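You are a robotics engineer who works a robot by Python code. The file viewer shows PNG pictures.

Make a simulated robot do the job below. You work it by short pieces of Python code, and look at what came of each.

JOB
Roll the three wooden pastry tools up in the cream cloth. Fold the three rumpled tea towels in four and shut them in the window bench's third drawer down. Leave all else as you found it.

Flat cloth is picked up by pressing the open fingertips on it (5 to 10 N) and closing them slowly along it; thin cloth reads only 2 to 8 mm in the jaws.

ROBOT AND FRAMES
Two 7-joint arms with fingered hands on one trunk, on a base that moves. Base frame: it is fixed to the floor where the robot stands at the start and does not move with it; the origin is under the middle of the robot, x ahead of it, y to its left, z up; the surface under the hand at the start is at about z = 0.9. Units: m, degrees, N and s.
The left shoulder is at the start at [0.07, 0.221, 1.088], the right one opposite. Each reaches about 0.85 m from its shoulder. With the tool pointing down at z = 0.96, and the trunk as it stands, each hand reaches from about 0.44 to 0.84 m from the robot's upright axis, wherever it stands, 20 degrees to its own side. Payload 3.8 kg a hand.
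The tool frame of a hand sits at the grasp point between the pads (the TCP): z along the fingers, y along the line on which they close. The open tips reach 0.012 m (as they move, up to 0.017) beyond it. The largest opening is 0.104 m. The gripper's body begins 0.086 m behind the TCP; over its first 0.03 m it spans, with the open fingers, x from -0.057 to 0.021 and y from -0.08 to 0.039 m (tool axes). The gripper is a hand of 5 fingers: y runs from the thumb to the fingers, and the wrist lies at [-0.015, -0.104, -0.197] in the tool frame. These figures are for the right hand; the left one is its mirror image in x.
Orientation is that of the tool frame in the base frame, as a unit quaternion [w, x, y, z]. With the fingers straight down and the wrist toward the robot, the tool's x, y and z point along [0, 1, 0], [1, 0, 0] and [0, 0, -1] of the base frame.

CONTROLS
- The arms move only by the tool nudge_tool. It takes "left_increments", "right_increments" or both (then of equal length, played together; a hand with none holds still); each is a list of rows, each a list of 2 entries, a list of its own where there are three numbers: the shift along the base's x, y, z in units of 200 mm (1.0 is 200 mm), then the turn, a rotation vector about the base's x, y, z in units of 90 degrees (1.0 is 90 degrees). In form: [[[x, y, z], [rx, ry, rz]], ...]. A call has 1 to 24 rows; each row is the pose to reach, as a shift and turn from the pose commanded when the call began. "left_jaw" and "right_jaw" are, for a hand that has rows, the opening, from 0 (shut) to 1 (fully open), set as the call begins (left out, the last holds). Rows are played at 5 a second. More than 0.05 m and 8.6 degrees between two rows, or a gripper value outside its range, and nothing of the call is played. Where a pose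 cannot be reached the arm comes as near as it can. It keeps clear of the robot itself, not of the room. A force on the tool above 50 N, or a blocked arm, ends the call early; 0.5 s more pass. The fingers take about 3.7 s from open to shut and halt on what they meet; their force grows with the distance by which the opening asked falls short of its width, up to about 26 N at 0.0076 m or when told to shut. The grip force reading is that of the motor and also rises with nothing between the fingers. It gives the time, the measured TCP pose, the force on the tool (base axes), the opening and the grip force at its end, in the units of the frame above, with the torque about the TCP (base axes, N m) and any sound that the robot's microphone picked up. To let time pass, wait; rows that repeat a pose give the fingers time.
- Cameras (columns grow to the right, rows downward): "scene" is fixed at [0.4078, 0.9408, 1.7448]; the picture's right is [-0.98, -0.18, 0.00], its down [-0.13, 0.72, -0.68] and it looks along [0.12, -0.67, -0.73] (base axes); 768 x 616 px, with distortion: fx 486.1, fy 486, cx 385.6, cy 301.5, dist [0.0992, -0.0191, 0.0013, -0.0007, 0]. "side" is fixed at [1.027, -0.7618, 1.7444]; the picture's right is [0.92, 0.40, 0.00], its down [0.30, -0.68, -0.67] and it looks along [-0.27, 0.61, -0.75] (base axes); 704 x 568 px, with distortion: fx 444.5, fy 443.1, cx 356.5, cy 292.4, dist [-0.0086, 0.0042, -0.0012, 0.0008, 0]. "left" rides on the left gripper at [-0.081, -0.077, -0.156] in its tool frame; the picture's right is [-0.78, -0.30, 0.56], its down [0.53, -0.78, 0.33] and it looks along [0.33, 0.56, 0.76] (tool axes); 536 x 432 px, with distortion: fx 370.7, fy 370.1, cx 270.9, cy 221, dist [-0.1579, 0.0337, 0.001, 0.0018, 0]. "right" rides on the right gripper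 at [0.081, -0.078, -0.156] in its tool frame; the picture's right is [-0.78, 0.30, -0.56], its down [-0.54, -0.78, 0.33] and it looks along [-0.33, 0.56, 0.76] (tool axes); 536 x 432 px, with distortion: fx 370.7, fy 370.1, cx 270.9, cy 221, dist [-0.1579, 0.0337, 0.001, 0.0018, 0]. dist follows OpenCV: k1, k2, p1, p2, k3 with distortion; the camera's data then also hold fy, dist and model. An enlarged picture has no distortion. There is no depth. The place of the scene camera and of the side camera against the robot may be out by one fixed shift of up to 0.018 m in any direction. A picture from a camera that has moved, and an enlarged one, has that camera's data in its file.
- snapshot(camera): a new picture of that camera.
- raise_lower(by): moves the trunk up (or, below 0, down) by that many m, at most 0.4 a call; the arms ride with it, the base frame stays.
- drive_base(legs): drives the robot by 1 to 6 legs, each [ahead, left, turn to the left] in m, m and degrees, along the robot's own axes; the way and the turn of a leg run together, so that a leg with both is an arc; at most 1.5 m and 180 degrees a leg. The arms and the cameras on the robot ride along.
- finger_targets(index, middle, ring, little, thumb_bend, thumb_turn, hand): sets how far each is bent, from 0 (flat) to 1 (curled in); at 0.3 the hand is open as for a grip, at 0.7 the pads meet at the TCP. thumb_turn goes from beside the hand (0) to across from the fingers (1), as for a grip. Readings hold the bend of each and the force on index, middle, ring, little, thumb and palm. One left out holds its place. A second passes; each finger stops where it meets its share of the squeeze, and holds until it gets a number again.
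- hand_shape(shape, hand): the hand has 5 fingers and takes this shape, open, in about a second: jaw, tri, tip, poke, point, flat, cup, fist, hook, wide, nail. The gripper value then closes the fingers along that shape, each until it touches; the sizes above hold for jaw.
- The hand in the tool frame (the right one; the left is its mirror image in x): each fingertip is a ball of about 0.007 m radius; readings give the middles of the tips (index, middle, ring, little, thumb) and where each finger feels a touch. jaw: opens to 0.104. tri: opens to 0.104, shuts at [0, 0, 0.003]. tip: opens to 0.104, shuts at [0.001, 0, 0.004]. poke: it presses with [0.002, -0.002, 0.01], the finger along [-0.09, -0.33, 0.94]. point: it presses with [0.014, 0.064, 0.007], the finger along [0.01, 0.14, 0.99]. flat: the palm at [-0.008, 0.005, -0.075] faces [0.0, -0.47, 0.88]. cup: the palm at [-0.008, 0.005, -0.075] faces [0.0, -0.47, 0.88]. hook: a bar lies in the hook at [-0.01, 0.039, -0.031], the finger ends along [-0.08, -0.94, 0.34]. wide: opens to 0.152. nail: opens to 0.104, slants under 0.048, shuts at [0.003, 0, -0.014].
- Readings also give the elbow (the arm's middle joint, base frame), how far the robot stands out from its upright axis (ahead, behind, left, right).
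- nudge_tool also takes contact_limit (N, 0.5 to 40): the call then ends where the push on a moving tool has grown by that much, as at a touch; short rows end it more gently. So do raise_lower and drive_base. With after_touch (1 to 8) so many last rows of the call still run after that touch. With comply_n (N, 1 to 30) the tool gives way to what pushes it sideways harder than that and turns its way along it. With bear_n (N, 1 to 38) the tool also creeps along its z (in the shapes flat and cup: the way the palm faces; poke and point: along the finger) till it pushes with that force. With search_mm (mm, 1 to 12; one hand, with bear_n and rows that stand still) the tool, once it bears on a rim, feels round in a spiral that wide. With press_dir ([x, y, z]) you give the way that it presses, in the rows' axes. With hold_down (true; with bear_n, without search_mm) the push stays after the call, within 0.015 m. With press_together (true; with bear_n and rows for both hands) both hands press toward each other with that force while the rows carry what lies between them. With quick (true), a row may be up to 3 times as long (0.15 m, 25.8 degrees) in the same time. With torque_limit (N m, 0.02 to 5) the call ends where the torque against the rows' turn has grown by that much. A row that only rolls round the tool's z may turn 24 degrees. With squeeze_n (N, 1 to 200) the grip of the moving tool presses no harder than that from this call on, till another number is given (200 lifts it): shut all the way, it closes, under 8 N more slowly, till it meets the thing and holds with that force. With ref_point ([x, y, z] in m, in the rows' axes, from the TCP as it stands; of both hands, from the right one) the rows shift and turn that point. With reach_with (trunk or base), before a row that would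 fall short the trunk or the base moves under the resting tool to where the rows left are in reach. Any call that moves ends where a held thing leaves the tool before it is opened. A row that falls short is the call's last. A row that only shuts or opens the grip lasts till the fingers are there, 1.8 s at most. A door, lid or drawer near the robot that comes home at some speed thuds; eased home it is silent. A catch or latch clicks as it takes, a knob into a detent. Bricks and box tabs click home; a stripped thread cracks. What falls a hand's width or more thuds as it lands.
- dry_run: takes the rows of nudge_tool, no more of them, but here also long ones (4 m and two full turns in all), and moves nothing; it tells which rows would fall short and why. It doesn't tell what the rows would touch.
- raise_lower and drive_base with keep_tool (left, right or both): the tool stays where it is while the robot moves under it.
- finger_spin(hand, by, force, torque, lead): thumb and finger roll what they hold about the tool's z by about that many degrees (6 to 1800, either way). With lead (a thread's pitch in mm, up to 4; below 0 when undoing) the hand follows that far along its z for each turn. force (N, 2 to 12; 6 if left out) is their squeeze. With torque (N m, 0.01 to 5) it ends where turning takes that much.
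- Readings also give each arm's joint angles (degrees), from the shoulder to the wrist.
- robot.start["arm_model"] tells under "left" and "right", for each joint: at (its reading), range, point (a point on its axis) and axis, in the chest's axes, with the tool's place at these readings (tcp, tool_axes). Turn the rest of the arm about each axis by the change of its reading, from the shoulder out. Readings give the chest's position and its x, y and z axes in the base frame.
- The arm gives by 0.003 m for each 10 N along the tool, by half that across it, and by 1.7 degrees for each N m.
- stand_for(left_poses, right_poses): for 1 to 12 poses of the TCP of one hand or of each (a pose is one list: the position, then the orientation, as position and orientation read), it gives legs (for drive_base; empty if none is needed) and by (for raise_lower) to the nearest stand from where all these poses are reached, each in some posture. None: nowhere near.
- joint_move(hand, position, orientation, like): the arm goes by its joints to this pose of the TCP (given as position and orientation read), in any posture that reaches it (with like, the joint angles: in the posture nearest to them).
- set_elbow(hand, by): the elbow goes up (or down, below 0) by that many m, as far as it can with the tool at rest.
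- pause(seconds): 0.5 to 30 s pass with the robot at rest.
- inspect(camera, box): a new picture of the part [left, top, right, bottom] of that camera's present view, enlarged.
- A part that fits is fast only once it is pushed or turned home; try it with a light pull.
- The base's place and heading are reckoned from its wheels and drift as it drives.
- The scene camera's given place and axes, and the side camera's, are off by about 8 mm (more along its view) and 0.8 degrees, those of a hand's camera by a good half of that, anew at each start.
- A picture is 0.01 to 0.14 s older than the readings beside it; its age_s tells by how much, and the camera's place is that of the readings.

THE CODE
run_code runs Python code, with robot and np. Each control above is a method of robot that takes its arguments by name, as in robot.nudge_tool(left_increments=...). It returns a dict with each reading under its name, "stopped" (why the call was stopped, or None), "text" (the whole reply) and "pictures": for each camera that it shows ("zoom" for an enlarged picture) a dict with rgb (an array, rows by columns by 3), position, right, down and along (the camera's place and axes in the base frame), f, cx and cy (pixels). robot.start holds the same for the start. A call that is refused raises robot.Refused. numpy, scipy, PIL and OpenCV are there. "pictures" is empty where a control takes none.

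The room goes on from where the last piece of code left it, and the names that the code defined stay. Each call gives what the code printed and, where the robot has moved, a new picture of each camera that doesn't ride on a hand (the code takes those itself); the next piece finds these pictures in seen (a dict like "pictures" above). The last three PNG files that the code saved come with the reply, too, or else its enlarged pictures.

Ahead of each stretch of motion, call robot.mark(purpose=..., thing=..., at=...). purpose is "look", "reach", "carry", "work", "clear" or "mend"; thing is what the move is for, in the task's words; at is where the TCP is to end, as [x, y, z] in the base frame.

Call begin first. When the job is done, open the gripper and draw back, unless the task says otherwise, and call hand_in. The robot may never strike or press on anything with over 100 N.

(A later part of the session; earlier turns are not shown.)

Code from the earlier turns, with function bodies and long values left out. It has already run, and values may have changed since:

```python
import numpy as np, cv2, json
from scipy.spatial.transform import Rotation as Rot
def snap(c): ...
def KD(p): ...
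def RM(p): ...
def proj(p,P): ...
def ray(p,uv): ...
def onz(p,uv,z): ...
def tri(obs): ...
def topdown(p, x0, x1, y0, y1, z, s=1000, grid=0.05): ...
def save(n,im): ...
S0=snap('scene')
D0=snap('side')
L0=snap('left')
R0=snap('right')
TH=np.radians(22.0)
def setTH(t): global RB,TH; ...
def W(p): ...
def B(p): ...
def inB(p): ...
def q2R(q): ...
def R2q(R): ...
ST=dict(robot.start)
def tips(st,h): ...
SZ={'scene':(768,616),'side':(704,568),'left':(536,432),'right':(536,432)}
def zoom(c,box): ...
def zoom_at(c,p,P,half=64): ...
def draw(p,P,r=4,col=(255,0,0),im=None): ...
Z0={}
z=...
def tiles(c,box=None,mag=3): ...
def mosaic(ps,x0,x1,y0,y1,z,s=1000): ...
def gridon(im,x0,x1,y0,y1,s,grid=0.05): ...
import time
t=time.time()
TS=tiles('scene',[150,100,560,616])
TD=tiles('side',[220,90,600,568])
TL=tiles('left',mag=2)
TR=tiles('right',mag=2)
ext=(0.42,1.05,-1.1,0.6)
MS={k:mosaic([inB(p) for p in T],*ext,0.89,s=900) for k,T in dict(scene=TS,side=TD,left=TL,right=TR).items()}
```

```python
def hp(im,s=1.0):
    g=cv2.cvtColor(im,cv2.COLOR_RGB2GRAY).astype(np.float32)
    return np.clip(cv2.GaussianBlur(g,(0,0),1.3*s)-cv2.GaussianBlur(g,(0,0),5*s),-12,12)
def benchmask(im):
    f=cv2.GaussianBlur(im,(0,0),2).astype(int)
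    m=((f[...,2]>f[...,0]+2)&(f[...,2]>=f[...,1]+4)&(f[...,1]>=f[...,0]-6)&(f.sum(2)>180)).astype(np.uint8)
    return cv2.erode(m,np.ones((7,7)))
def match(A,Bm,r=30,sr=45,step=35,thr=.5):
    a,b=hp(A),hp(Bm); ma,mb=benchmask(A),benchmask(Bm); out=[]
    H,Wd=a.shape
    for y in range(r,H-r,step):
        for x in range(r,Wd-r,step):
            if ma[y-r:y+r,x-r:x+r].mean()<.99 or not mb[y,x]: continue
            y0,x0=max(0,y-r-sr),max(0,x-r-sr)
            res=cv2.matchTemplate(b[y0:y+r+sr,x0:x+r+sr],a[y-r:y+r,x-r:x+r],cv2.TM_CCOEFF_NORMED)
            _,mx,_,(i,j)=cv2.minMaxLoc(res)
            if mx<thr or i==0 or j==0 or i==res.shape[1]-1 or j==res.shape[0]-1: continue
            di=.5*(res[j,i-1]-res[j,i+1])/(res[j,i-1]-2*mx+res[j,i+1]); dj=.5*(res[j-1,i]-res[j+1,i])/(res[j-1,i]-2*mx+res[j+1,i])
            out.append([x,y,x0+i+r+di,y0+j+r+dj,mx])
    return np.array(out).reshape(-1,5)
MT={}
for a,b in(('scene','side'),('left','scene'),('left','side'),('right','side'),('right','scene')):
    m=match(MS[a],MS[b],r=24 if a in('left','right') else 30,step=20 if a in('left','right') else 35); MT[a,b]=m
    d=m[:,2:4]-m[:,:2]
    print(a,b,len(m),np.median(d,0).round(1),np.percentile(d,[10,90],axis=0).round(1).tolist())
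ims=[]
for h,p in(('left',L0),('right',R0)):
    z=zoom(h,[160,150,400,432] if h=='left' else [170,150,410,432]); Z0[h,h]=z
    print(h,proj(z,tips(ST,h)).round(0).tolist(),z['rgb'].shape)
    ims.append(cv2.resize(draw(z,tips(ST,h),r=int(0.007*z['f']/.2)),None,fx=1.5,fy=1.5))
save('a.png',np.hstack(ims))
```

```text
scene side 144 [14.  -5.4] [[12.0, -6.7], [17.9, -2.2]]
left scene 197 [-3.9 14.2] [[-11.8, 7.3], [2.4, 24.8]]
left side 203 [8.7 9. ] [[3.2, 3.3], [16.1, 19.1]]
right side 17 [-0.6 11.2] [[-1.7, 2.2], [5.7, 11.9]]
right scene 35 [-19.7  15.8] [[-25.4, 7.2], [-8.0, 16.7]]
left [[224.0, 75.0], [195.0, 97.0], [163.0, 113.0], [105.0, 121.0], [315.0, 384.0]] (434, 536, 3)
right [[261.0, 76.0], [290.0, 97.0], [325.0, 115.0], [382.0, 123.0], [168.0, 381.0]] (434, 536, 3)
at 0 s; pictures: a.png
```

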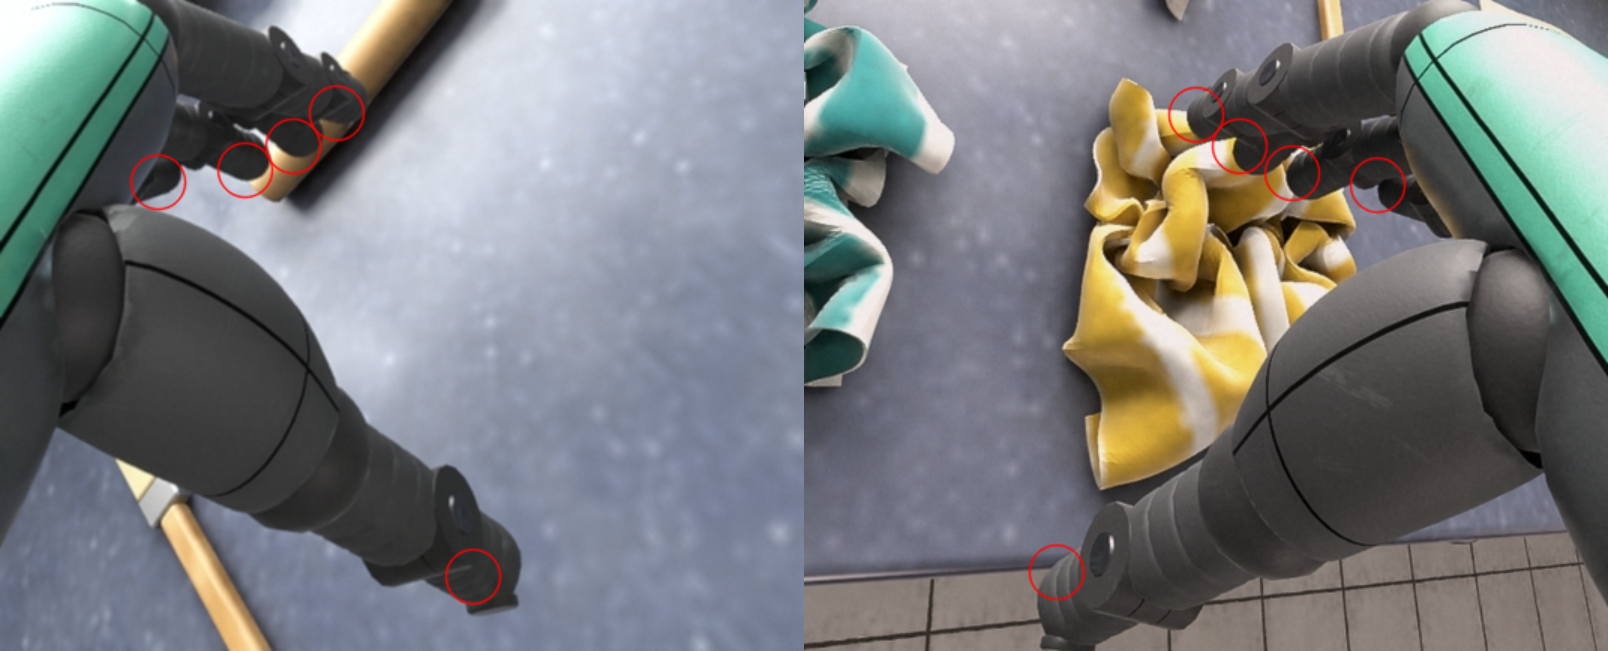

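```python
from scipy.optimize import least_squares
def corr(p,c6):
    q=dict(p); M=RM(p)
    q['position']=np.asarray(p['position'])+c6[:3]@M
    M2=Rot.from_rotvec(c6[3:]).as_matrix().T@M
    q['right'],q['down'],q['along']=M2
    return q
base=dict(scene=S0,side=D0,left=L0,right=R0); names=list(base)
def px2P(px,ext=ext,s=900,z=0.89):
    return W(np.c_[ext[1]-(px[:,1]+.5)/s,ext[3]-(px[:,0]+.5)/s,np.full(len(px),z)])
OB=[]
for (a,b),m in MT.items():
    Pa,Pb=px2P(m[:,:2]),px2P(m[:,2:4])
    da=(Pa-base[a]['position'])@RM(base[a]).T; db=(Pb-base[b]['position'])@RM(base[b]).T
    OB.append((a,b,da,db))
FT=[('scene','left',4,(599,368)),('scene','left',3,(178,382)),('scene','right',4,(541,347)),('scene','right',0,(245,326)),
    ('side','left',4,(262,298)),('side','left',0,(451,346)),('side','right',4,(230,290)),('side','right',3,(417,374)),('side','right',2,(443,392))]
for i,uv in enumerate([(338,100),(296,132),(245,155),(160,172),(485,580)]): FT.append(('left','left',i,np.array(uv)/1.5))
for i,uv in enumerate([(411,118),(453,147),(506,175),(597,192),(266,605)]): FT.append(('right','right',i,np.array(uv)/1.5))
def resid(x,show=False):
    C={n:x[6*i:6*i+6] for i,n in enumerate(names)}; zt=x[24]; dh={'left':x[25:28],'right':x[28:31]}
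    cam={n:corr(base[n],C[n]) for n in names}
    for h in dh: cam[h]['position']=cam[h]['position']+dh[h]
    r=[]
    def hit(n,d):
        d=d@RM(cam[n]); return (cam[n]['position']+d*((zt-cam[n]['position'][2])/d[:,2])[:,None])[:,:2]
    for a,b,da,db in OB:
        e=hit(a,da)-hit(b,db); r.append(e.ravel()/0.0015)
        if show: print(a,b,np.median(np.abs(e),0).round(4))
    for c,h,i,uv in FT:
        z=corr(Z0[c,h],C[c]); P=tips(ST,h)[i]+(dh[h] if c!=h else 0)
        e=(proj(z,P)[0]-uv)*np.linalg.norm(P-z['position'])/z['f']; r.append(e/0.0015)
        if show: print(c,h,i,e.round(4))
    for n in names:
        r.append(C[n][:3]/(0.014 if n in('scene','side') else 0.004)); r.append(C[n][3:]/np.radians(.7 if n in('scene','side') else .45))
    r.append(x[25:31]/0.002)
    return np.concatenate(r)
x0=np.zeros(31);x0[24]=0.89
sol=least_squares(resid,x0,loss='soft_l1',f_scale=1.5,x_scale=0.01)
sol=least_squares(resid,sol.x,loss='cauchy',f_scale=2,x_scale=0.01)
resid(sol.x,True)
CC={n:sol.x[6*i:6*i+6].copy() for i,n in enumerate(names)}; ZT=sol.x[24]
for n in names: print(n,CC[n][:3].round(4),np.degrees(CC[n][3:]).round(2),(CC[n][:3]@RM(base[n])).round(4))
print(ZT,sol.x[25:].round(4))
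```

```text
scene side [0.0001 0.0001]
left scene [0.0002 0.0002]
left side [0.0002 0.0002]
right side [0.0002 0.0001]
right scene [0.0001 0.0001]
scene left 4 [0.0002 0.0003]
scene left 3 [-0.001  -0.0006]
scene right 4 [ 0.0001 -0.0007]
scene right 0 [-0.     -0.0002]
side left 4 [-0.001  -0.0005]
side left 0 [ 0.0002 -0.0002]
side right 4 [ 0.0001 -0.0009]
side right 3 [0.     0.0013]
side right 2 [-0.001   0.0004]
left left 0 [0.0003 0.0004]
left left 1 [-0.0002  0.001 ]
left left 2 [0.0002 0.0014]
left left 3 [-0.0006 -0.0001]
left left 4 [-0.0007 -0.0032]
right right 0 [-0.001  0.   ]
right right 1 [-0.0005  0.0009]
right right 2 [-0.0002  0.0008]
right right 3 [-0.0006 -0.0005]
right right 4 [ 0.0008 -0.0015]
scene [-0.0012 -0.0063 -0.0101] [ 0.13 -0.12 -0.11] [0.0008 0.0025 0.0116]
side [ 0.005  -0.013   0.0105] [ 0.31 -0.17 -0.47] [-0.0021  0.0173  0.0008]
left [-0.0023  0.0024  0.0021] [-0.14  0.37  0.15] [-0.0001  0.0038 -0.0011]
right [-0.0053 -0.0007  0.0068] [0.24 0.37 0.04] [ 0.0027  0.0022 -0.0079]
0.902849761667574 [-0.0003 -0.002  -0.0017  0.0003  0.0014  0.0013]
at 0 s; pictures: none, as the robot has not moved
```

```python
def cB(p,c=None): return inB(corr(p,CC[c or p['cam']]))
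def close(c,P,half=None,size=0.3):
    # zoom of fixed camera c round bench point P, corrected, in bench frame
    p=cB(base[c],c); d=np.linalg.norm(np.array(P)-p['position'])
    half=half or max(SZ[c][0]/12,size/2*p['f']/d)
    return cB(zoom_at(c,p,[P],half))
def top(ps,u0,u1,v0,v1,z=None,s=2000,grid=0.05):
    return gridon(mosaic(ps,u0,u1,v0,v1,ZT if z is None else z,s),u0,u1,v0,v1,s,grid)
rows=[]
TZ={}
for n,P in dict(brush=(0.69,0.43,0.91),pin=(0.80,0.16,0.91),spat=(0.84,-0.52,0.91)).items():
    for c in('scene','side'): TZ[n,c]=close(c,P)
    save(n+'.png',np.hstack([TZ[n,'scene']['rgb'][:570],TZ[n,'side']['rgb']]))
```

```text
at 0 s; pictures: brush.png, pin.png, spat.png
```

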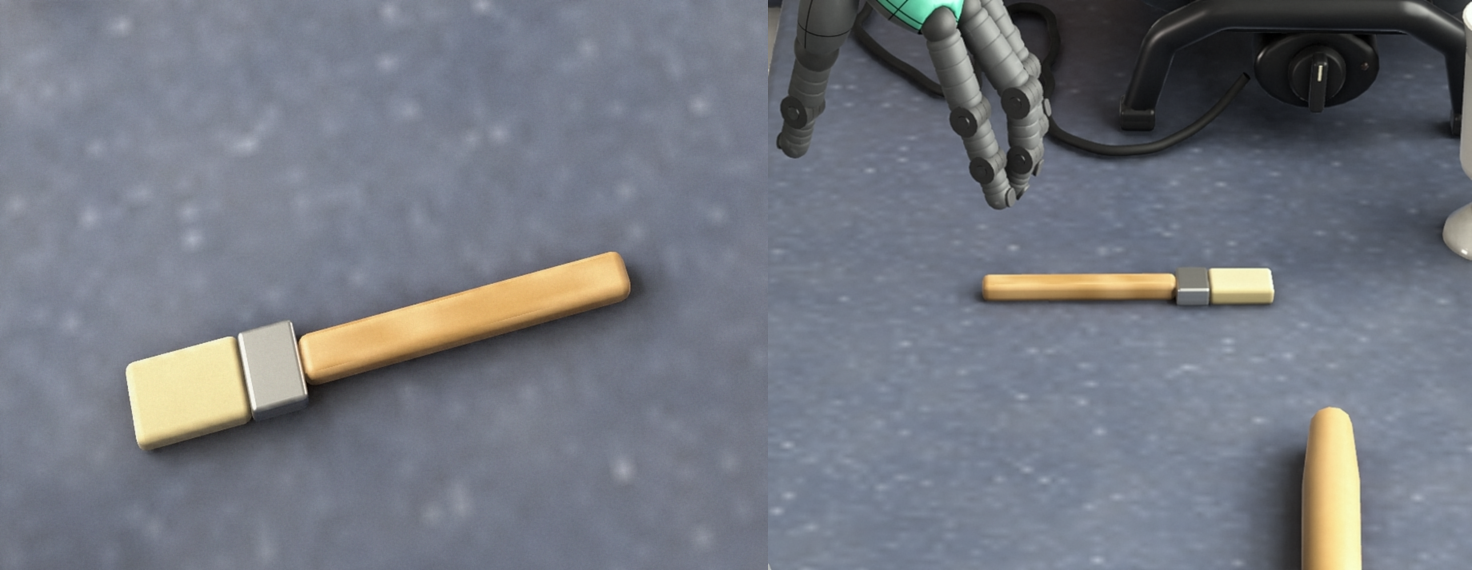

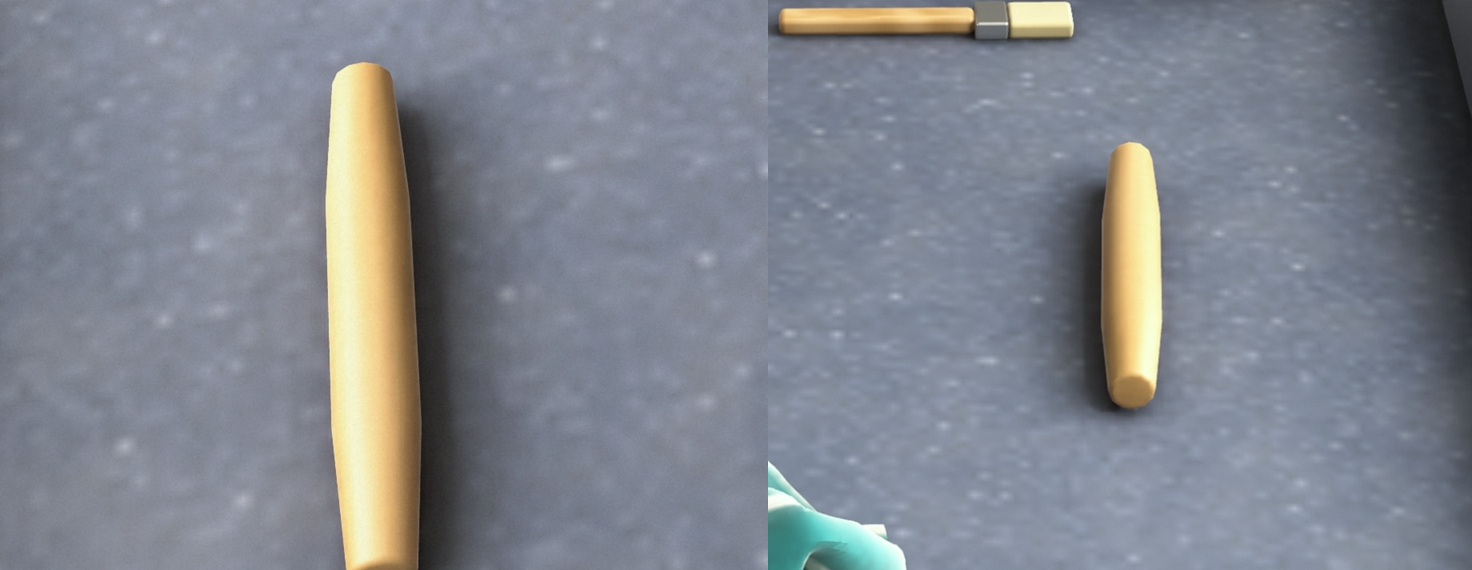

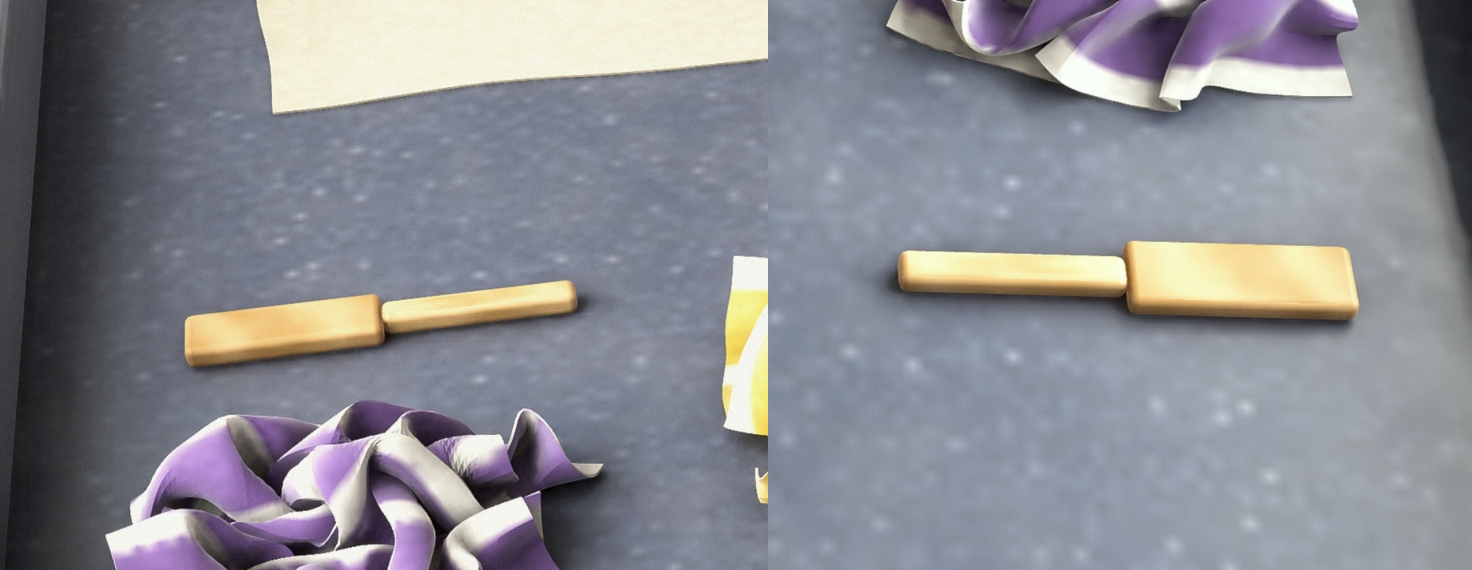

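```python
def T2(n,a,b): 
    X,r=tri([(TZ[n,'scene'],a),(TZ[n,'side'],(b[0]-768,b[1]))]); return X.round(4),r
print('brush ferrule top corners',T2('brush',(293,321),(1177,289)),T2('brush',(304,398),(1179,268)))
print('brush handle end mid',T2('brush',(626,275),(983,288)),'handle neck',T2('brush',(303,359),(1175,287)),'head end',T2('brush',(131,406),(1274,286)))
print('pin centre',T2('pin',(373,320),(1132,273)))
print('spat handle end',T2('spat',(576,296),(899,271)),'neck',T2('spat',(384,318),(1126,277)),'end',T2('spat',(186,341),(1356,283)))
ims=[]
for n,e,z in(('brush',(0.58,0.81,0.36,0.50),ZT+.007),('pin',(0.74,0.86,0.02,0.30),ZT+.017),('spat',(0.72,0.95,-0.59,-0.45),ZT+.007)):
    save(n+'.png',np.hstack([top([TZ[n,c]],*e,z=z,s=2500,grid=.02) for c in('scene','side')]))
print(onz(cB(S0,'scene'),[(243,123),(350,118),(361,157),(244,167)],ZT).round(3))
```

```text
brush ferrule top corners (array([0.7231, 0.4264, 0.9135]), array([0.0003, 0.0003])) (array([0.724 , 0.4523, 0.9132]), array([0.0008, 0.0008]))
brush handle end mid (array([0.6039, 0.4329, 0.9079]), array([0.0004, 0.0004])) handle neck (array([0.7219, 0.438 , 0.9084]), array([0.0006, 0.0006])) head end (array([0.7827, 0.4413, 0.9085]), array([0.0008, 0.0008]))
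pin centre (array([0.8052, 0.1653, 0.9143]), array([0.0006, 0.0006]))
spat handle end (array([ 0.7479, -0.5143,  0.908 ]), array([0.0004, 0.0004])) neck (array([ 0.8418, -0.5142,  0.9086]), array([0.0007, 0.0007])) end (array([ 0.9367, -0.5141,  0.9091]), array([0.0009, 0.0009]))
[[ 0.892 -1.022  0.903]
 [ 0.512 -0.991  0.903]
 [ 0.518 -0.721  0.903]
 [ 0.894 -0.731  0.903]]
at 0 s; pictures: brush.png, pin.png, spat.png
```

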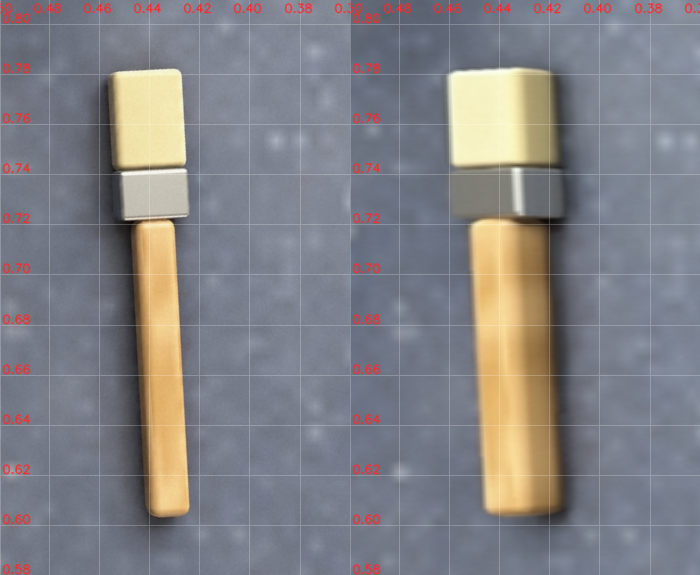

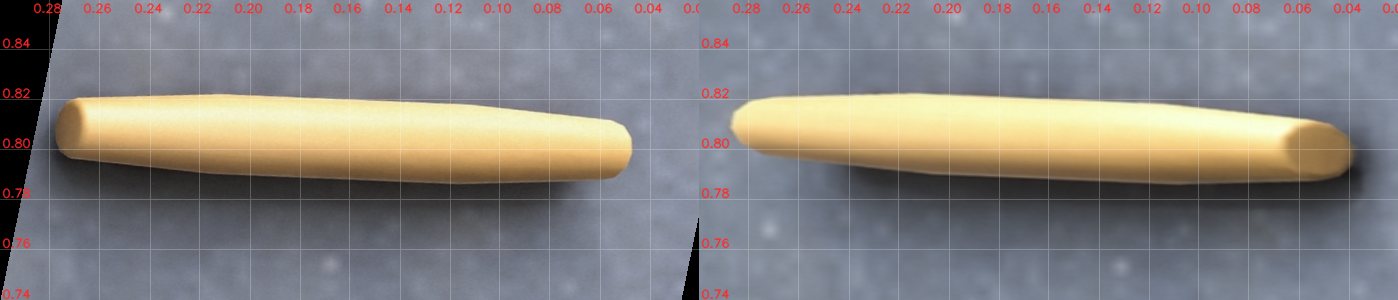

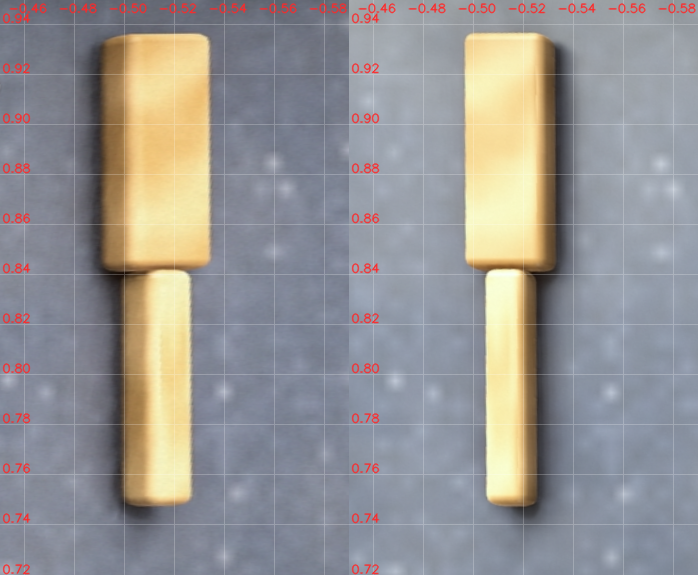

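```python
ZB1=cB(zoom('scene',[440,320,700,540])); ZB2=cB(zoom('side',[110,240,340,440]))
save('a.png',np.hstack([ZB1['rgb'][:570],ZB2['rgb']]))
R0m=np.array([[0,1,0],[1,0,0],[0,0,-1.]])
def ori(yaw=0,pitch=0,roll=0):
    # bench frame; pitch>0: fingers point forward; roll>0: about forward axis
    return Rot.from_euler('z',yaw,degrees=True).as_matrix()@Rot.from_euler('x',roll,degrees=True).as_matrix()@Rot.from_euler('y',-pitch,degrees=True).as_matrix()@R0m
def P7(p,R): return [float(a) for a in W(p)]+R2q(RB@R)
print(robot.stand_for(left_poses=[P7((0.69,0.437,0.91),ori(-87))],right_poses=[P7((0.804,0.162,0.915),ori(-2))])['text'])
for z in(0.6,0.5,0.4,0.3):
    print(z,robot.stand_for(right_poses=[P7((0.44,0,z),ori(0,60)),P7((0.2,0,z),ori(0,60))])['text'])
save('b.png',np.vstack([top([cB(S0,'scene')],-0.6,0.6,-0.7,0.7,z=0.0,s=500,grid=.1),top([cB(D0,'side')],-0.6,0.6,-0.7,0.7,z=0.0,s=500,grid=.1)]))
save('c.png',np.hstack([top([ZB1],-0.5,0.5,-0.5,0.5,z=0.27,s=700,grid=.1),top([ZB2],-0.5,0.5,-0.5,0.5,z=0.27,s=700,grid=.1)]))
```

```text
legs: [[0.075, 0.225, 0.0], [0.0, 0.0, 30.0]]
by: -0.1
0.6 legs: [[-0.075, 0.225, 0.0]]
by: -0.1
0.5 legs: [[-0.075, 0.225, 0.0]]
by: -0.1
0.4 legs: [[-0.075, 0.225, 0.0]]
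by: -0.1
0.3 legs: None
by: None
at 0 s; pictures: scene, side, a.png, b.png, c.png
```

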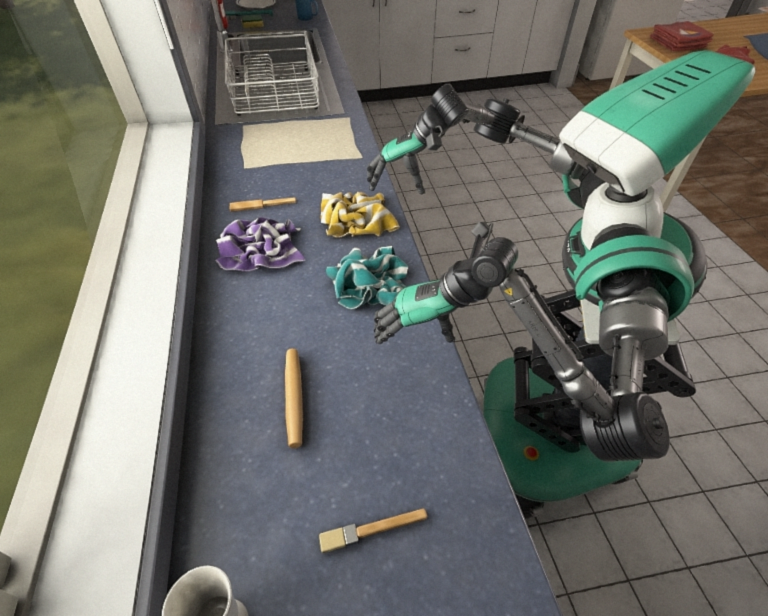

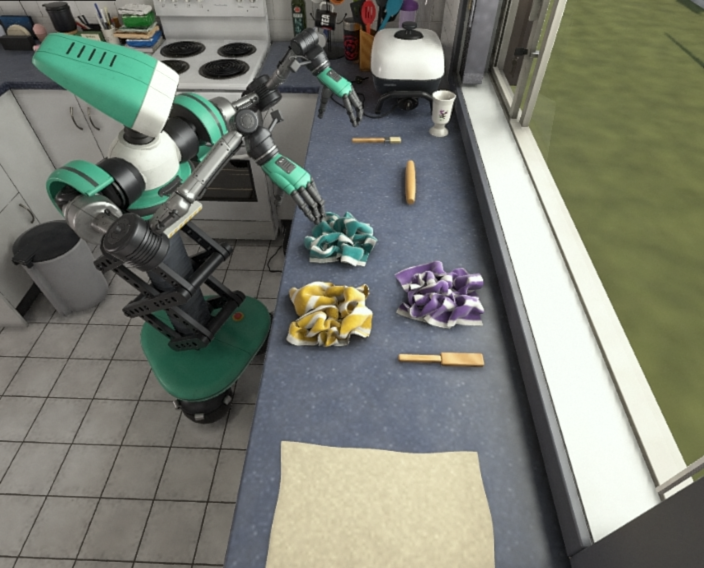

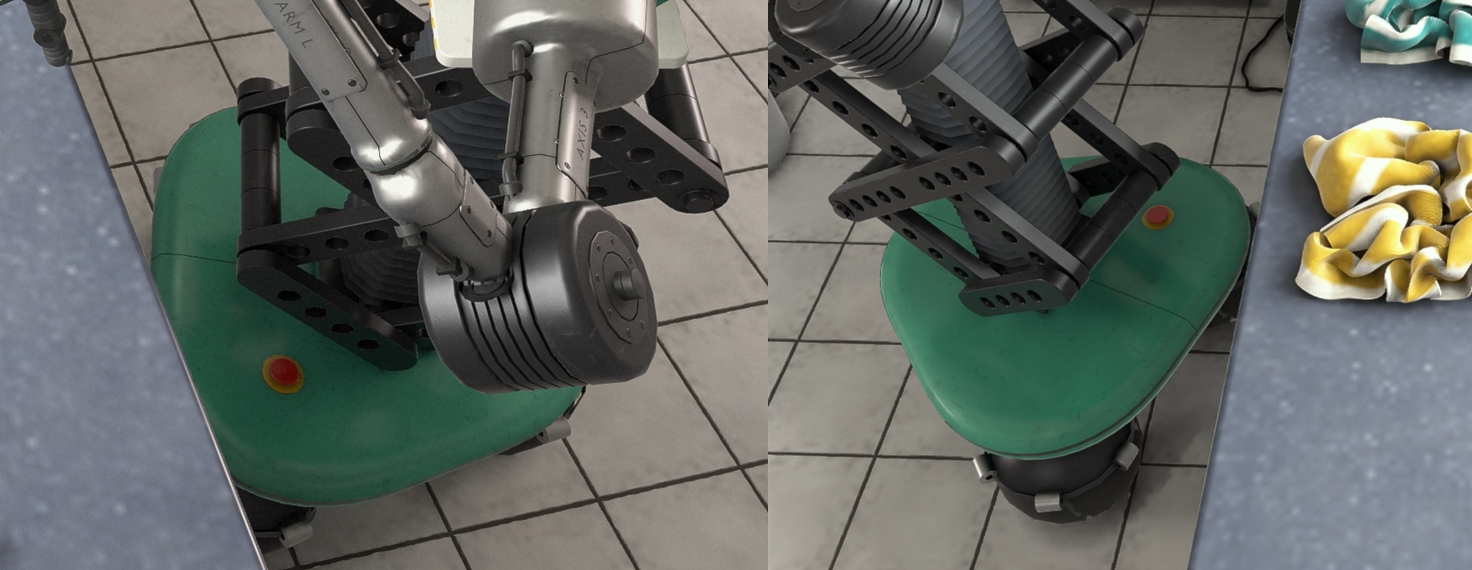

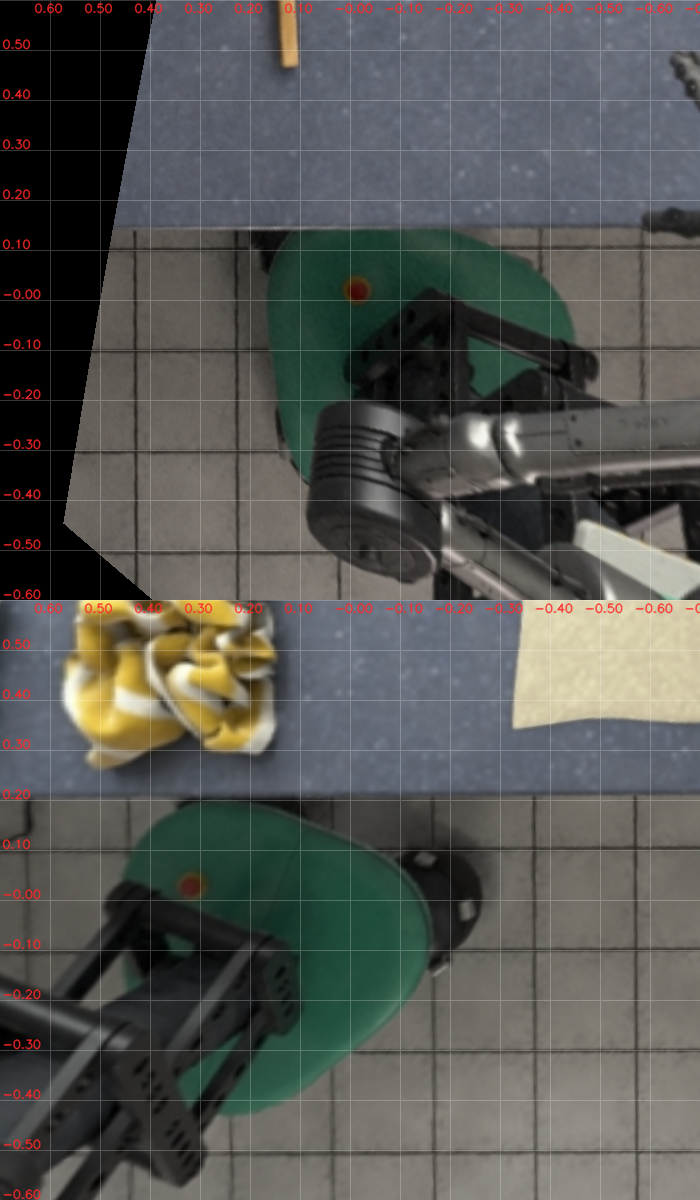

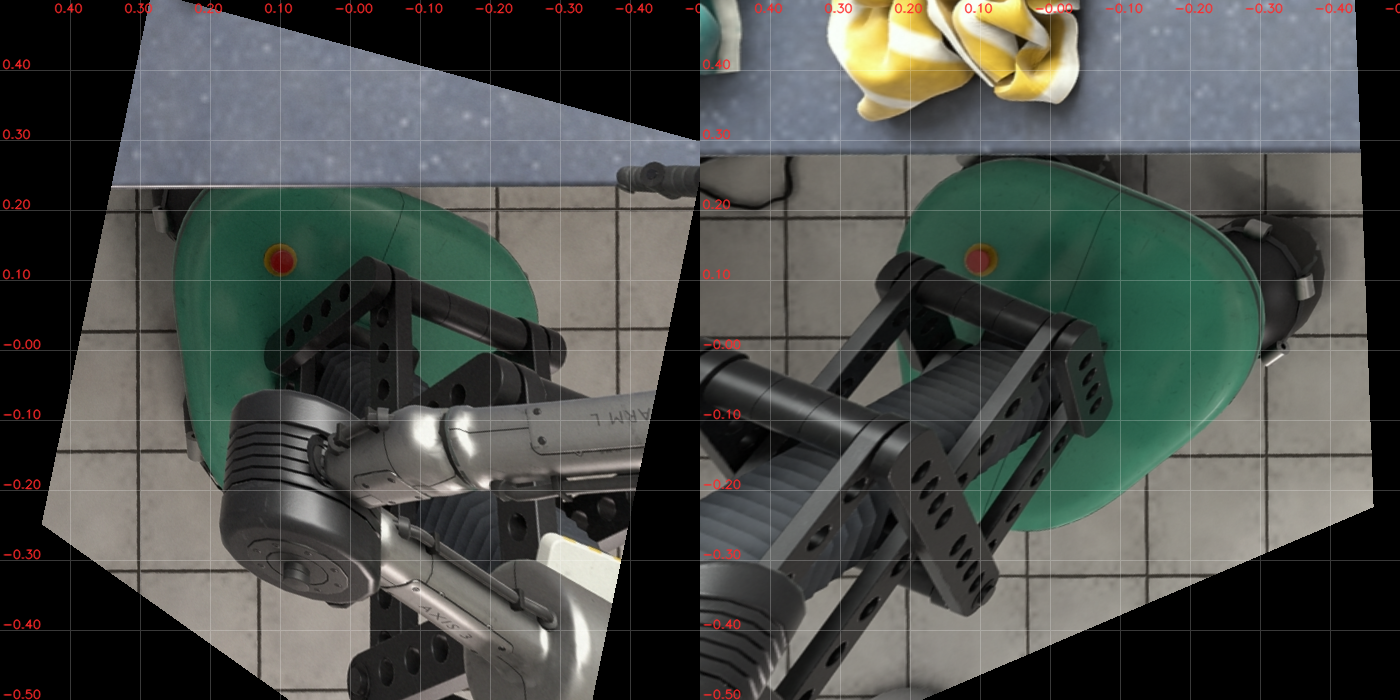

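```python
AM=robot.start['arm_model']
def fk(h,q,full=False):
    m=AM[h]; R=np.eye(3); t=np.zeros(3); ax=[];pt=[]
    for i in range(7):
        a=np.array(m['axis'][i]);a=a/np.linalg.norm(a);p=np.array(m['point'][i])
        ax.append(R@a);pt.append(R@p+t)
        Ri=cv2.Rodrigues(a*np.radians(q[i]-m['at'][i]))[0]
        t=R@(p-Ri@p)+t; R=R@Ri
    P=R@np.array(m['tcp'])+t; Rt=R@np.array(m['tool_axes']).T
    return (P,Rt,np.array(ax),np.array(pt)) if full else (P,Rt)
def ik(h,P,R,q0,it=60):
    q=np.array(q0,float); lo,hi=np.array(AM[h]['range']).T; mid=(lo+hi)/2; half=(hi-lo)/2
    for k in range(it):
        p,r,ax,pt=fk(h,q,True); e=np.r_[P-p,.25*Rot.from_matrix(R@r.T).as_rotvec()]
        J=np.r_[np.cross(ax,p-pt).T,.25*ax.T]
        x=(q-mid)/half; g=-np.sign(x)*np.clip(np.abs(x)-.75,0,1)*.3
        free=np.ones(7)
        for _ in range(2):
            Jf=J*free; Ji=Jf.T@np.linalg.inv(Jf@Jf.T+1e-4*np.eye(6)); dq=Ji@e+(np.eye(7)-Ji@Jf)@(g*free)*(k<it-10)
            free=free*~(((q>=hi-1.01)&(dq>0))|((q<=lo+1.01)&(dq<0)))
        dq*=min(1,.2/max(1e-9,np.abs(dq).max())); q=np.clip(q+np.degrees(dq),lo+1,hi-1)
        if np.linalg.norm(e)<3e-4 and k>4: break
    return q,np.linalg.norm(e)
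def chest(st=None): 
    st=st or ST; return B(st['chest position']),RB.T@np.array(st['chest axes']).T
def chest_at(u,v,hd=0,z=1.0964,bow=12.1,x=0.031):
    Rz=Rot.from_euler('z',hd,degrees=True).as_matrix()
    return np.array([u,v,0])+Rz@[x,0,z],Rz@Rot.from_euler('y',bow,degrees=True).as_matrix()
from scipy.spatial.transform import Slerp
def sim(h,poses,ch,q0=None,verbose=True):
    q=np.array(ST[h+'_joint angles'] if q0 is None else q0,float); c,Rc=ch
    p0,r0=fk(h,q); p0=c+Rc@p0; r0=Rc@r0; out=[]
    for P,R in poses:
        P=np.array(P,float); sl=Slerp([0,1],Rot.from_matrix([r0,R])); worst=0
        for s in np.linspace(0,1,7)[1:]:
            q,e=ik(h,Rc.T@(p0+(P-p0)*s-c),Rc.T@sl(s).as_matrix(),q,it=30); worst=max(worst,e)
        el=c+Rc@fk(h,q,True)[3][3]
        if verbose: print(h,P.round(3),q.round(0),'err %.3f worst %.3f'%(e,worst),'elbow',el.round(2))
        p0,r0=P,R; out.append((q,e,worst))
    return out
def pose(h,st=None):
    st=st or ST; return B(st[h+'_position']),RB.T@q2R(st[h+'_orientation'])
def rob(): 
    x,y,hd=ST['robot x, y, heading']; return np.r_[B([x,y,0])[:2],hd-np.degrees(TH)]
for u,v in((0.09,0.27),(0.09,0.2)):
    ch=chest_at(u,v)
    sim('left',[((0.69,0.437,0.96),ori(-87)),((0.69,0.437,0.905),ori(-87))],ch)
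    sim('right',[((0.804,0.162,0.97),ori(-2)),((0.804,0.162,0.912),ori(-2))],ch)
ch=chest_at(0.09,-0.7)
sim('left',[((0.84,-0.515,0.96),ori(-90)),((0.84,-0.515,0.905),ori(-90)),((0.65,-0.86,0.93),ori(0))],ch)
sim('right',[((0.68,-0.865,0.92),ori(0))],ch)
print(rob())
```

```text
left [0.69  0.437 0.96 ] [ 84.  33. -44.  68.  93. -96. -55.] err 0.000 worst 0.000 elbow [0.41 0.63 1.03]
left [0.69  0.437 0.905] [ 81.  37. -52.  70.  97. -89. -58.] err 0.000 worst 0.000 elbow [0.4  0.65 1.02]
right [0.804 0.162 0.97 ] [ 103.   23.  -77.   65. -120.   75. -136.] err 0.000 worst 0.000 elbow [ 0.44 -0.04  1.1 ]
right [0.804 0.162 0.912] [  99.   25.  -82.   67. -122.   70. -132.] err 0.000 worst 0.000 elbow [ 0.44 -0.05  1.08]
left [0.69  0.437 0.96 ] [  84.   38.  -42.   64.   95. -100.  -63.] err 0.000 worst 0.000 elbow [0.4  0.59 1.04]
left [0.69  0.437 0.905] [ 83.  43. -53.  66. 102. -91. -66.] err 0.000 worst 0.000 elbow [0.38 0.6  1.03]
right [0.804 0.162 0.97 ] [ 104.   13.  -78.   58. -122.   76. -132.] err 0.000 worst 0.000 elbow [ 0.45 -0.06  1.11]
right [0.804 0.162 0.912] [ 100.   14.  -82.   60. -124.   71. -129.] err 0.000 worst 0.000 elbow [ 0.45 -0.06  1.08]
left [ 0.84  -0.515  0.96 ] [103.  12. -46.  16.  81. -95. -84.] err 0.066 worst 0.066 elbow [ 0.45 -0.44  1.11]
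left [ 0.84  -0.515  0.905] [ 98.  12. -46.  16.  82. -91. -87.] err 0.064 worst 0.066 elbow [ 0.45 -0.44  1.09]
left [ 0.65 -0.86  0.93] [ 89.  -8. -68.  73.  34. -96.  68.] err 0.000 worst 0.012 elbow [ 0.44 -0.55  1.03]
right [ 0.68  -0.865  0.92 ] [  95.   51.  -77.  107. -122.   77. -124.] err 0.000 worst 0.000 elbow [ 0.37 -1.13  1.07]
[-1.87303297e-04 -4.63591927e-04 -2.23000000e+01]
at 0 s; pictures: none, as the robot has not moved
```

```python
print('pan leg',onz(TZ['brush','side'],[(367,128),(690,132)],ZT).round(3))
zp=cB(zoom('side',[320,0,480,150])); zr=cB(zoom('scene',[210,20,370,180]))
im=draw(zp,[(u,v,z) for u in(0.65,0.7) for v in(0.6,) for z in(0.9,1.0,1.1)])
save('a.png',np.hstack([im,zr['rgb'][:570]]))
for st in((0.10,-0.55,-30),(0.10,-0.58,-35),(0.10,-0.52,-35)):
    print(st); ch=chest_at(*st)
    sim('left',[((0.63,-0.865,0.92),ori(0)),((0.83,-0.515,0.96),ori(-90)),((0.83,-0.515,0.915),ori(-90)),((0.63,-0.865,0.93),ori(0))],ch,q0=[81,37,-52,70,97,-89,-58])
    sim('right',[((0.68,-0.865,0.92),ori(0))],ch,q0=[99,25,-82,67,-122,70,-132])
```

```text
pan leg [[0.697 0.656 0.903]
 [0.914 0.659 0.903]]
(0.1, -0.55, -30)
left [ 0.63  -0.865  0.92 ] [  92.    8.  -71.   77.   37. -104.   86.] err 0.000 worst 0.000 elbow [ 0.53 -0.53  1.04]
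left [ 0.83  -0.515  0.96 ] [ 91.  53. -53.  55. 101. -90. -59.] err 0.000 worst 0.000 elbow [ 0.55 -0.3   1.07]
left [ 0.83  -0.515  0.915] [ 86.  55. -55.  56. 102. -85. -61.] err 0.000 worst 0.000 elbow [ 0.54 -0.29  1.05]
left [ 0.63  -0.865  0.93 ] [  97.    9.  -77.   76.   44. -102.   88.] err 0.000 worst 0.000 elbow [ 0.53 -0.53  1.07]
right [ 0.68  -0.865  0.92 ] [ 102.   19.  -84.   72. -108.   61. -154.] err 0.000 worst 0.000 elbow [ 0.26 -0.98  1.09]
(0.1, -0.58, -35)
left [ 0.63  -0.865  0.92 ] [  89.   21.  -69.   91.   39. -109.   89.] err 0.000 worst 0.000 elbow [ 0.56 -0.53  1.03]
left [ 0.83  -0.515  0.96 ] [ 87.  67. -53.  60. 106. -90. -61.] err 0.000 worst 0.000 elbow [ 0.55 -0.31  1.07]
left [ 0.83  -0.515  0.915] [ 82.  68. -54.  62. 109. -84. -63.] err 0.000 worst 0.000 elbow [ 0.54 -0.3   1.06]
left [ 0.63  -0.865  0.93 ] [  95.   23.  -75.   91.   46. -107.   92.] err 0.000 worst 0.000 elbow [ 0.56 -0.53  1.06]
right [ 0.68  -0.865  0.92 ] [ 102.    8.  -84.   66. -108.   61. -154.] err 0.000 worst 0.000 elbow [ 0.26 -0.98  1.09]
(0.1, -0.52, -35)
left [ 0.63  -0.865  0.92 ] [  92.    9.  -71.   74.   37. -105.   87.] err 0.000 worst 0.000 elbow [ 0.53 -0.53  1.05]
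left [ 0.83  -0.515  0.96 ] [ 88.  60. -53.  60. 102. -88. -56.] err 0.000 worst 0.000 elbow [ 0.56 -0.28  1.07]
left [ 0.83  -0.515  0.915] [ 82.  61. -53.  62. 104. -83. -58.] err 0.000 worst 0.000 elbow [ 0.55 -0.27  1.05]
left [ 0.63  -0.865  0.93 ] [  97.   10.  -76.   74.   43. -103.   89.] err 0.000 worst 0.000 elbow [ 0.54 -0.53  1.07]
right [ 0.68  -0.865  0.92 ] [ 102.   12.  -84.   62. -104.   60. -163.] err 0.000 worst 0.000 elbow [ 0.25 -0.93  1.09]
at 0 s; pictures: a.png
```

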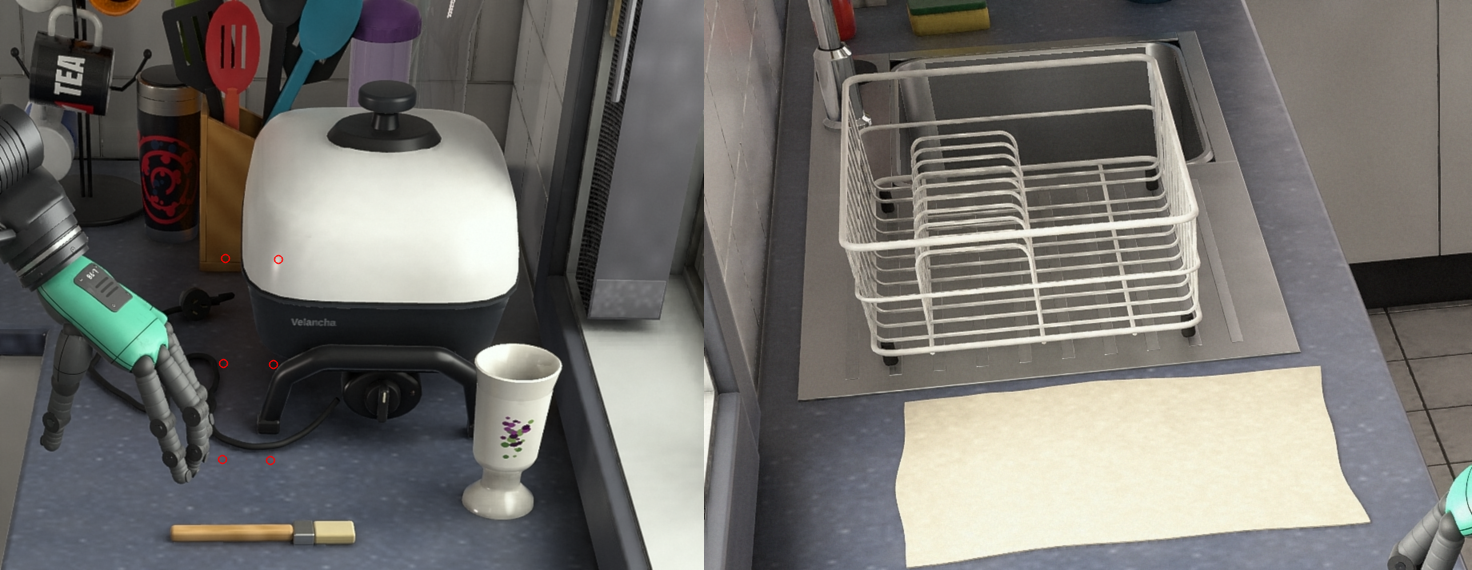

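```python
from scipy.interpolate import PchipInterpolator
def upd(r,show=True):
    for k,v in r.items():
        if k not in('pictures','text'): ST[k]=v
    if show:
        print('t',ST['time_s'],'stopped:',r.get('stopped'),'| rob',rob().round(3),'chest',chest()[0].round(3))
        for h in('left','right'):
            p,R=pose(h); e=Rot.from_matrix(R@R0m.T).as_euler('ZXY',degrees=True)
            print(' ',h,p.round(4),'ypr',np.round([e[0],-e[2],e[1]],1),'F',B(ST[h+'_ft_force']).round(1),'w',ST[h+'_width'],'g',ST[h+'_grasp_force'],ST[h+'_finger forces'],np.round(ST[h+'_joint angles']).astype(int).tolist())
        extra=[l for l in r.get('text','').split('\n') if not any(l.startswith(k) for k in list(ST.keys())) and l.strip()]
        if extra: print('  >>',' | '.join(extra))
    return r
def mark(purpose,thing,at): robot.mark(purpose=purpose,thing=thing,at=[float(round(a,3)) for a in W(at)])
def legs_to(u,v,hd,frm=None):
    r=rob() if frm is None else np.array(frm); d=np.array([u,v])-r[:2]; th=np.radians(hd-r[2]); a=np.radians(r[2])+th/2
    k=1 if abs(th)<1e-6 else (th/2)/np.sin(th/2)
    return [float(k*(np.cos(a)*d[0]+np.sin(a)*d[1])),float(k*(-np.sin(a)*d[0]+np.cos(a)*d[1])),float(hd-r[2])]
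def drive(u,v,hd,**kw): return upd(robot.drive_base(legs=[legs_to(u,v,hd)],**kw))
def plan(wp,v=0.04,w=7.0,ease=True,n=None):
    # wp: {hand:[(p,R),...]} in the bench frame; returns {hand:[(p,R) per row]}
    F={};kn={}
    for h,l in wp.items():
        p0,R0_=pose(h); P=[p0];Rs=[R0_]
        for p,R in l: P.append(np.array(p,float));Rs.append(Rs[-1] if R is None else R)
        P=np.array(P); rv=np.array([Rot.from_matrix(R@R0_.T).as_rotvec() for R in Rs])
        kn[h]=np.maximum(np.linalg.norm(np.diff(P,axis=0),axis=1)/v,np.degrees(np.linalg.norm(np.diff(rv,axis=0),axis=1))/w)+1e-3
        F[h]=(P,rv,R0_)
    if len({len(k) for k in kn.values()})==1:
        m=np.max(list(kn.values()),0); kn={h:m for h in kn}
    s=np.linspace(0,1,601); D={}
    for h,(P,rv,R0_) in F.items():
        t=np.r_[0,np.cumsum(kn[h])];t/=t[-1]; D[h]=PchipInterpolator(t,np.c_[P,rv])
    c=np.max([np.maximum(np.linalg.norm(np.diff(D[h](s)[:,:3],axis=0),axis=1)/v,np.degrees(np.linalg.norm(np.diff(D[h](s)[:,3:],axis=0),axis=1))/w) for h in D],0)+1e-9
    c=np.r_[0,np.cumsum(c)]; L=c[-1]
    N=n or int(np.ceil(L))+(2 if ease and L>1.5 else 0); N=max(N,1)
    wgt=np.ones(N)
    if ease and N>=4: wgt[0]=wgt[-1]=.35; wgt[1]=wgt[-2]=.75
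    ss=np.interp(np.cumsum(wgt)/wgt.sum()*L,c,s)
    return {h:[(x[:3],Rot.from_rotvec(x[3:]).as_matrix()@F[h][2]) for x in D[h](ss)] for h in D}
def torows(h,l,ref=None):
    p0,R0_=ref or pose(h)
    return [[(W(p-p0)/0.2).tolist(),(W(Rot.from_matrix(R@R0_.T).as_rotvec())/(np.pi/2)).tolist()] for p,R in l]
def play(pl,jaw=None,show=True,hold=0,**kw):
    pl={h:l+[l[-1]]*hold for h,l in pl.items()}
    N=len(next(iter(pl.values()))); k=int(np.ceil(N/24)); cuts=np.linspace(0,N,k+1).round().astype(int); ref={h:None for h in pl}
    for a,b in zip(cuts[:-1],cuts[1:]):
        args={h+'_increments':torows(h,l[a:b],ref[h]) for h,l in pl.items()}
        if jaw and a==0: args.update({h+'_jaw':float(j) for h,j in jaw.items()})
        r=robot.nudge_tool(**args,**kw); upd(r,show and (b==N or bool(r['stopped'])))
        if r['stopped']: break
        ref={h:l[b-1] for h,l in pl.items()}
    return r
def go(left=None,right=None,jaw=None,v=0.04,w=7.0,ease=True,n=None,hold=0,show=True,**kw):
    wp={h:l for h,l in(('left',left),('right',right)) if l}
    return play(plan(wp,v,w,ease,n),jaw,show,hold,**kw)
def dry(left=None,right=None,v=0.12,w=25):
    wp={h:l for h,l in(('left',left),('right',right)) if l}
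    pl=plan(wp,v,w,False); r=robot.dry_run(**{h+'_increments':torows(h,l) for h,l in pl.items()}); print('dry:',r['text']); return r
def still(hands,n=3,jaw=None,show=True,**kw):
    a={h+'_increments':[[[0,0,0],[0,0,0]]]*n for h in hands}
    if jaw: a.update({h+'_jaw':float(j) for h,j in jaw.items()})
    return upd(robot.nudge_tool(**a,**kw),show)
WORLD={k:mosaic([cB(p) for p in T],0.42,1.05,-1.1,0.6,ZT,1000) for k,T in dict(scene=TS,side=TD).items()}
mark('reach','pastry brush and rolling pin',(0.69,0.437,0.91))
print(legs_to(0.09,0.22,0))
r=drive(0.09,0.22,0); print(r['text'])
```

```text
[0.046142786615869465, 0.23522432499744025, 22.3]
t 2.4 stopped: None | rob [0.087 0.219 1.1  ] chest [0.119 0.214 1.096]
  left [0.5355 0.6273 1.104 ] ypr [1.2 0.  0.4] F [ 0.2 -0.1  0.1] w 0.1037 g 0.0 [0.0, 0.1, 0.0, 0.1, 0.0, 0.0] [60, 82, -6, 110, 84, -98, 21]
  right [0.6478 0.1945 1.1007] ypr [ 0.8 -0.3  0.2] F [-0.2 -0.   0.1] w 0.1037 g 0.0 [0.0, 0.0, 0.0, 0.1, 0.0, 0.0] [111, 23, -65, 92, -116, 102, -120]
time_s: 2.4
left_position: [0.2615, 0.7822, 1.104]
left_orientation: [-0.003, 0.551, 0.835, 0.002]
left_ft_force: [0.2, 0.0, 0.1]
left_moment: [-0.01, 0.03, 0.0]
left_width: 0.1037
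left_grasp_force: 0.0
left_shape: jaw
left_bend: [0.3, 0.3, 0.3, 0.3, 0.3, 0.97]
left_finger forces: [0.0, 0.1, 0.0, 0.1, 0.0, 0.0]
left_fingertips: [[-0.0053, 0.0589, 0.0032], [0.0114, 0.0589, 0.0038], [0.027, 0.0592, 0.0], [0.0423, 0.0576, -0.0192], [-0.0001, -0.0592, 0.0022]]
left_joint angles: [59.7, 81.8, -5.6, 110.3, 83.7, -97.8, 21.1]
left_elbow: [-0.0841, 0.749, 1.0802]
right_position: [0.5278, 0.423, 1.1007]
right_orientation: [-0.003, 0.553, 0.833, -0.001]
right_ft_force: [-0.2, -0.1, 0.1]
right_moment: [0.0, -0.01, -0.02]
right_width: 0.1037
right_grasp_force: 0.0
right_shape: jaw
right_bend: [0.3, 0.3, 0.3, 0.3, 0.3, 0.97]
right_finger forces: [0.0, 0.0, 0.0, 0.1, 0.0, 0.0]
right_fingertips: [[0.006, 0.058, 0.0032], [-0.0106, 0.059, 0.0042], [-0.0274, 0.0588, -0.0001], [-0.0426, 0.0572, -0.0191], [0.0007, -0.0589, 0.0024]]
right_joint angles: [110.9, 23.1, -65.4, 92.0, -115.6, 102.3, -119.5]
right_elbow: [0.439, 0.079, 1.143]
trunk travel left (down, up): [-0.172, 0.284]
robot x, y, heading: [-0.0013, 0.2353, 23.1]
stands out: [0.64, 0.36, 0.58, 0.39]
chest position: [0.0297, 0.2432, 1.0965]
chest axes: [[0.9008, 0.3802, -0.2098], [-0.3887, 0.9214, 0.0007], [0.1936, 0.0809, 0.9777]]
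at 2 s; pictures: scene, side
```

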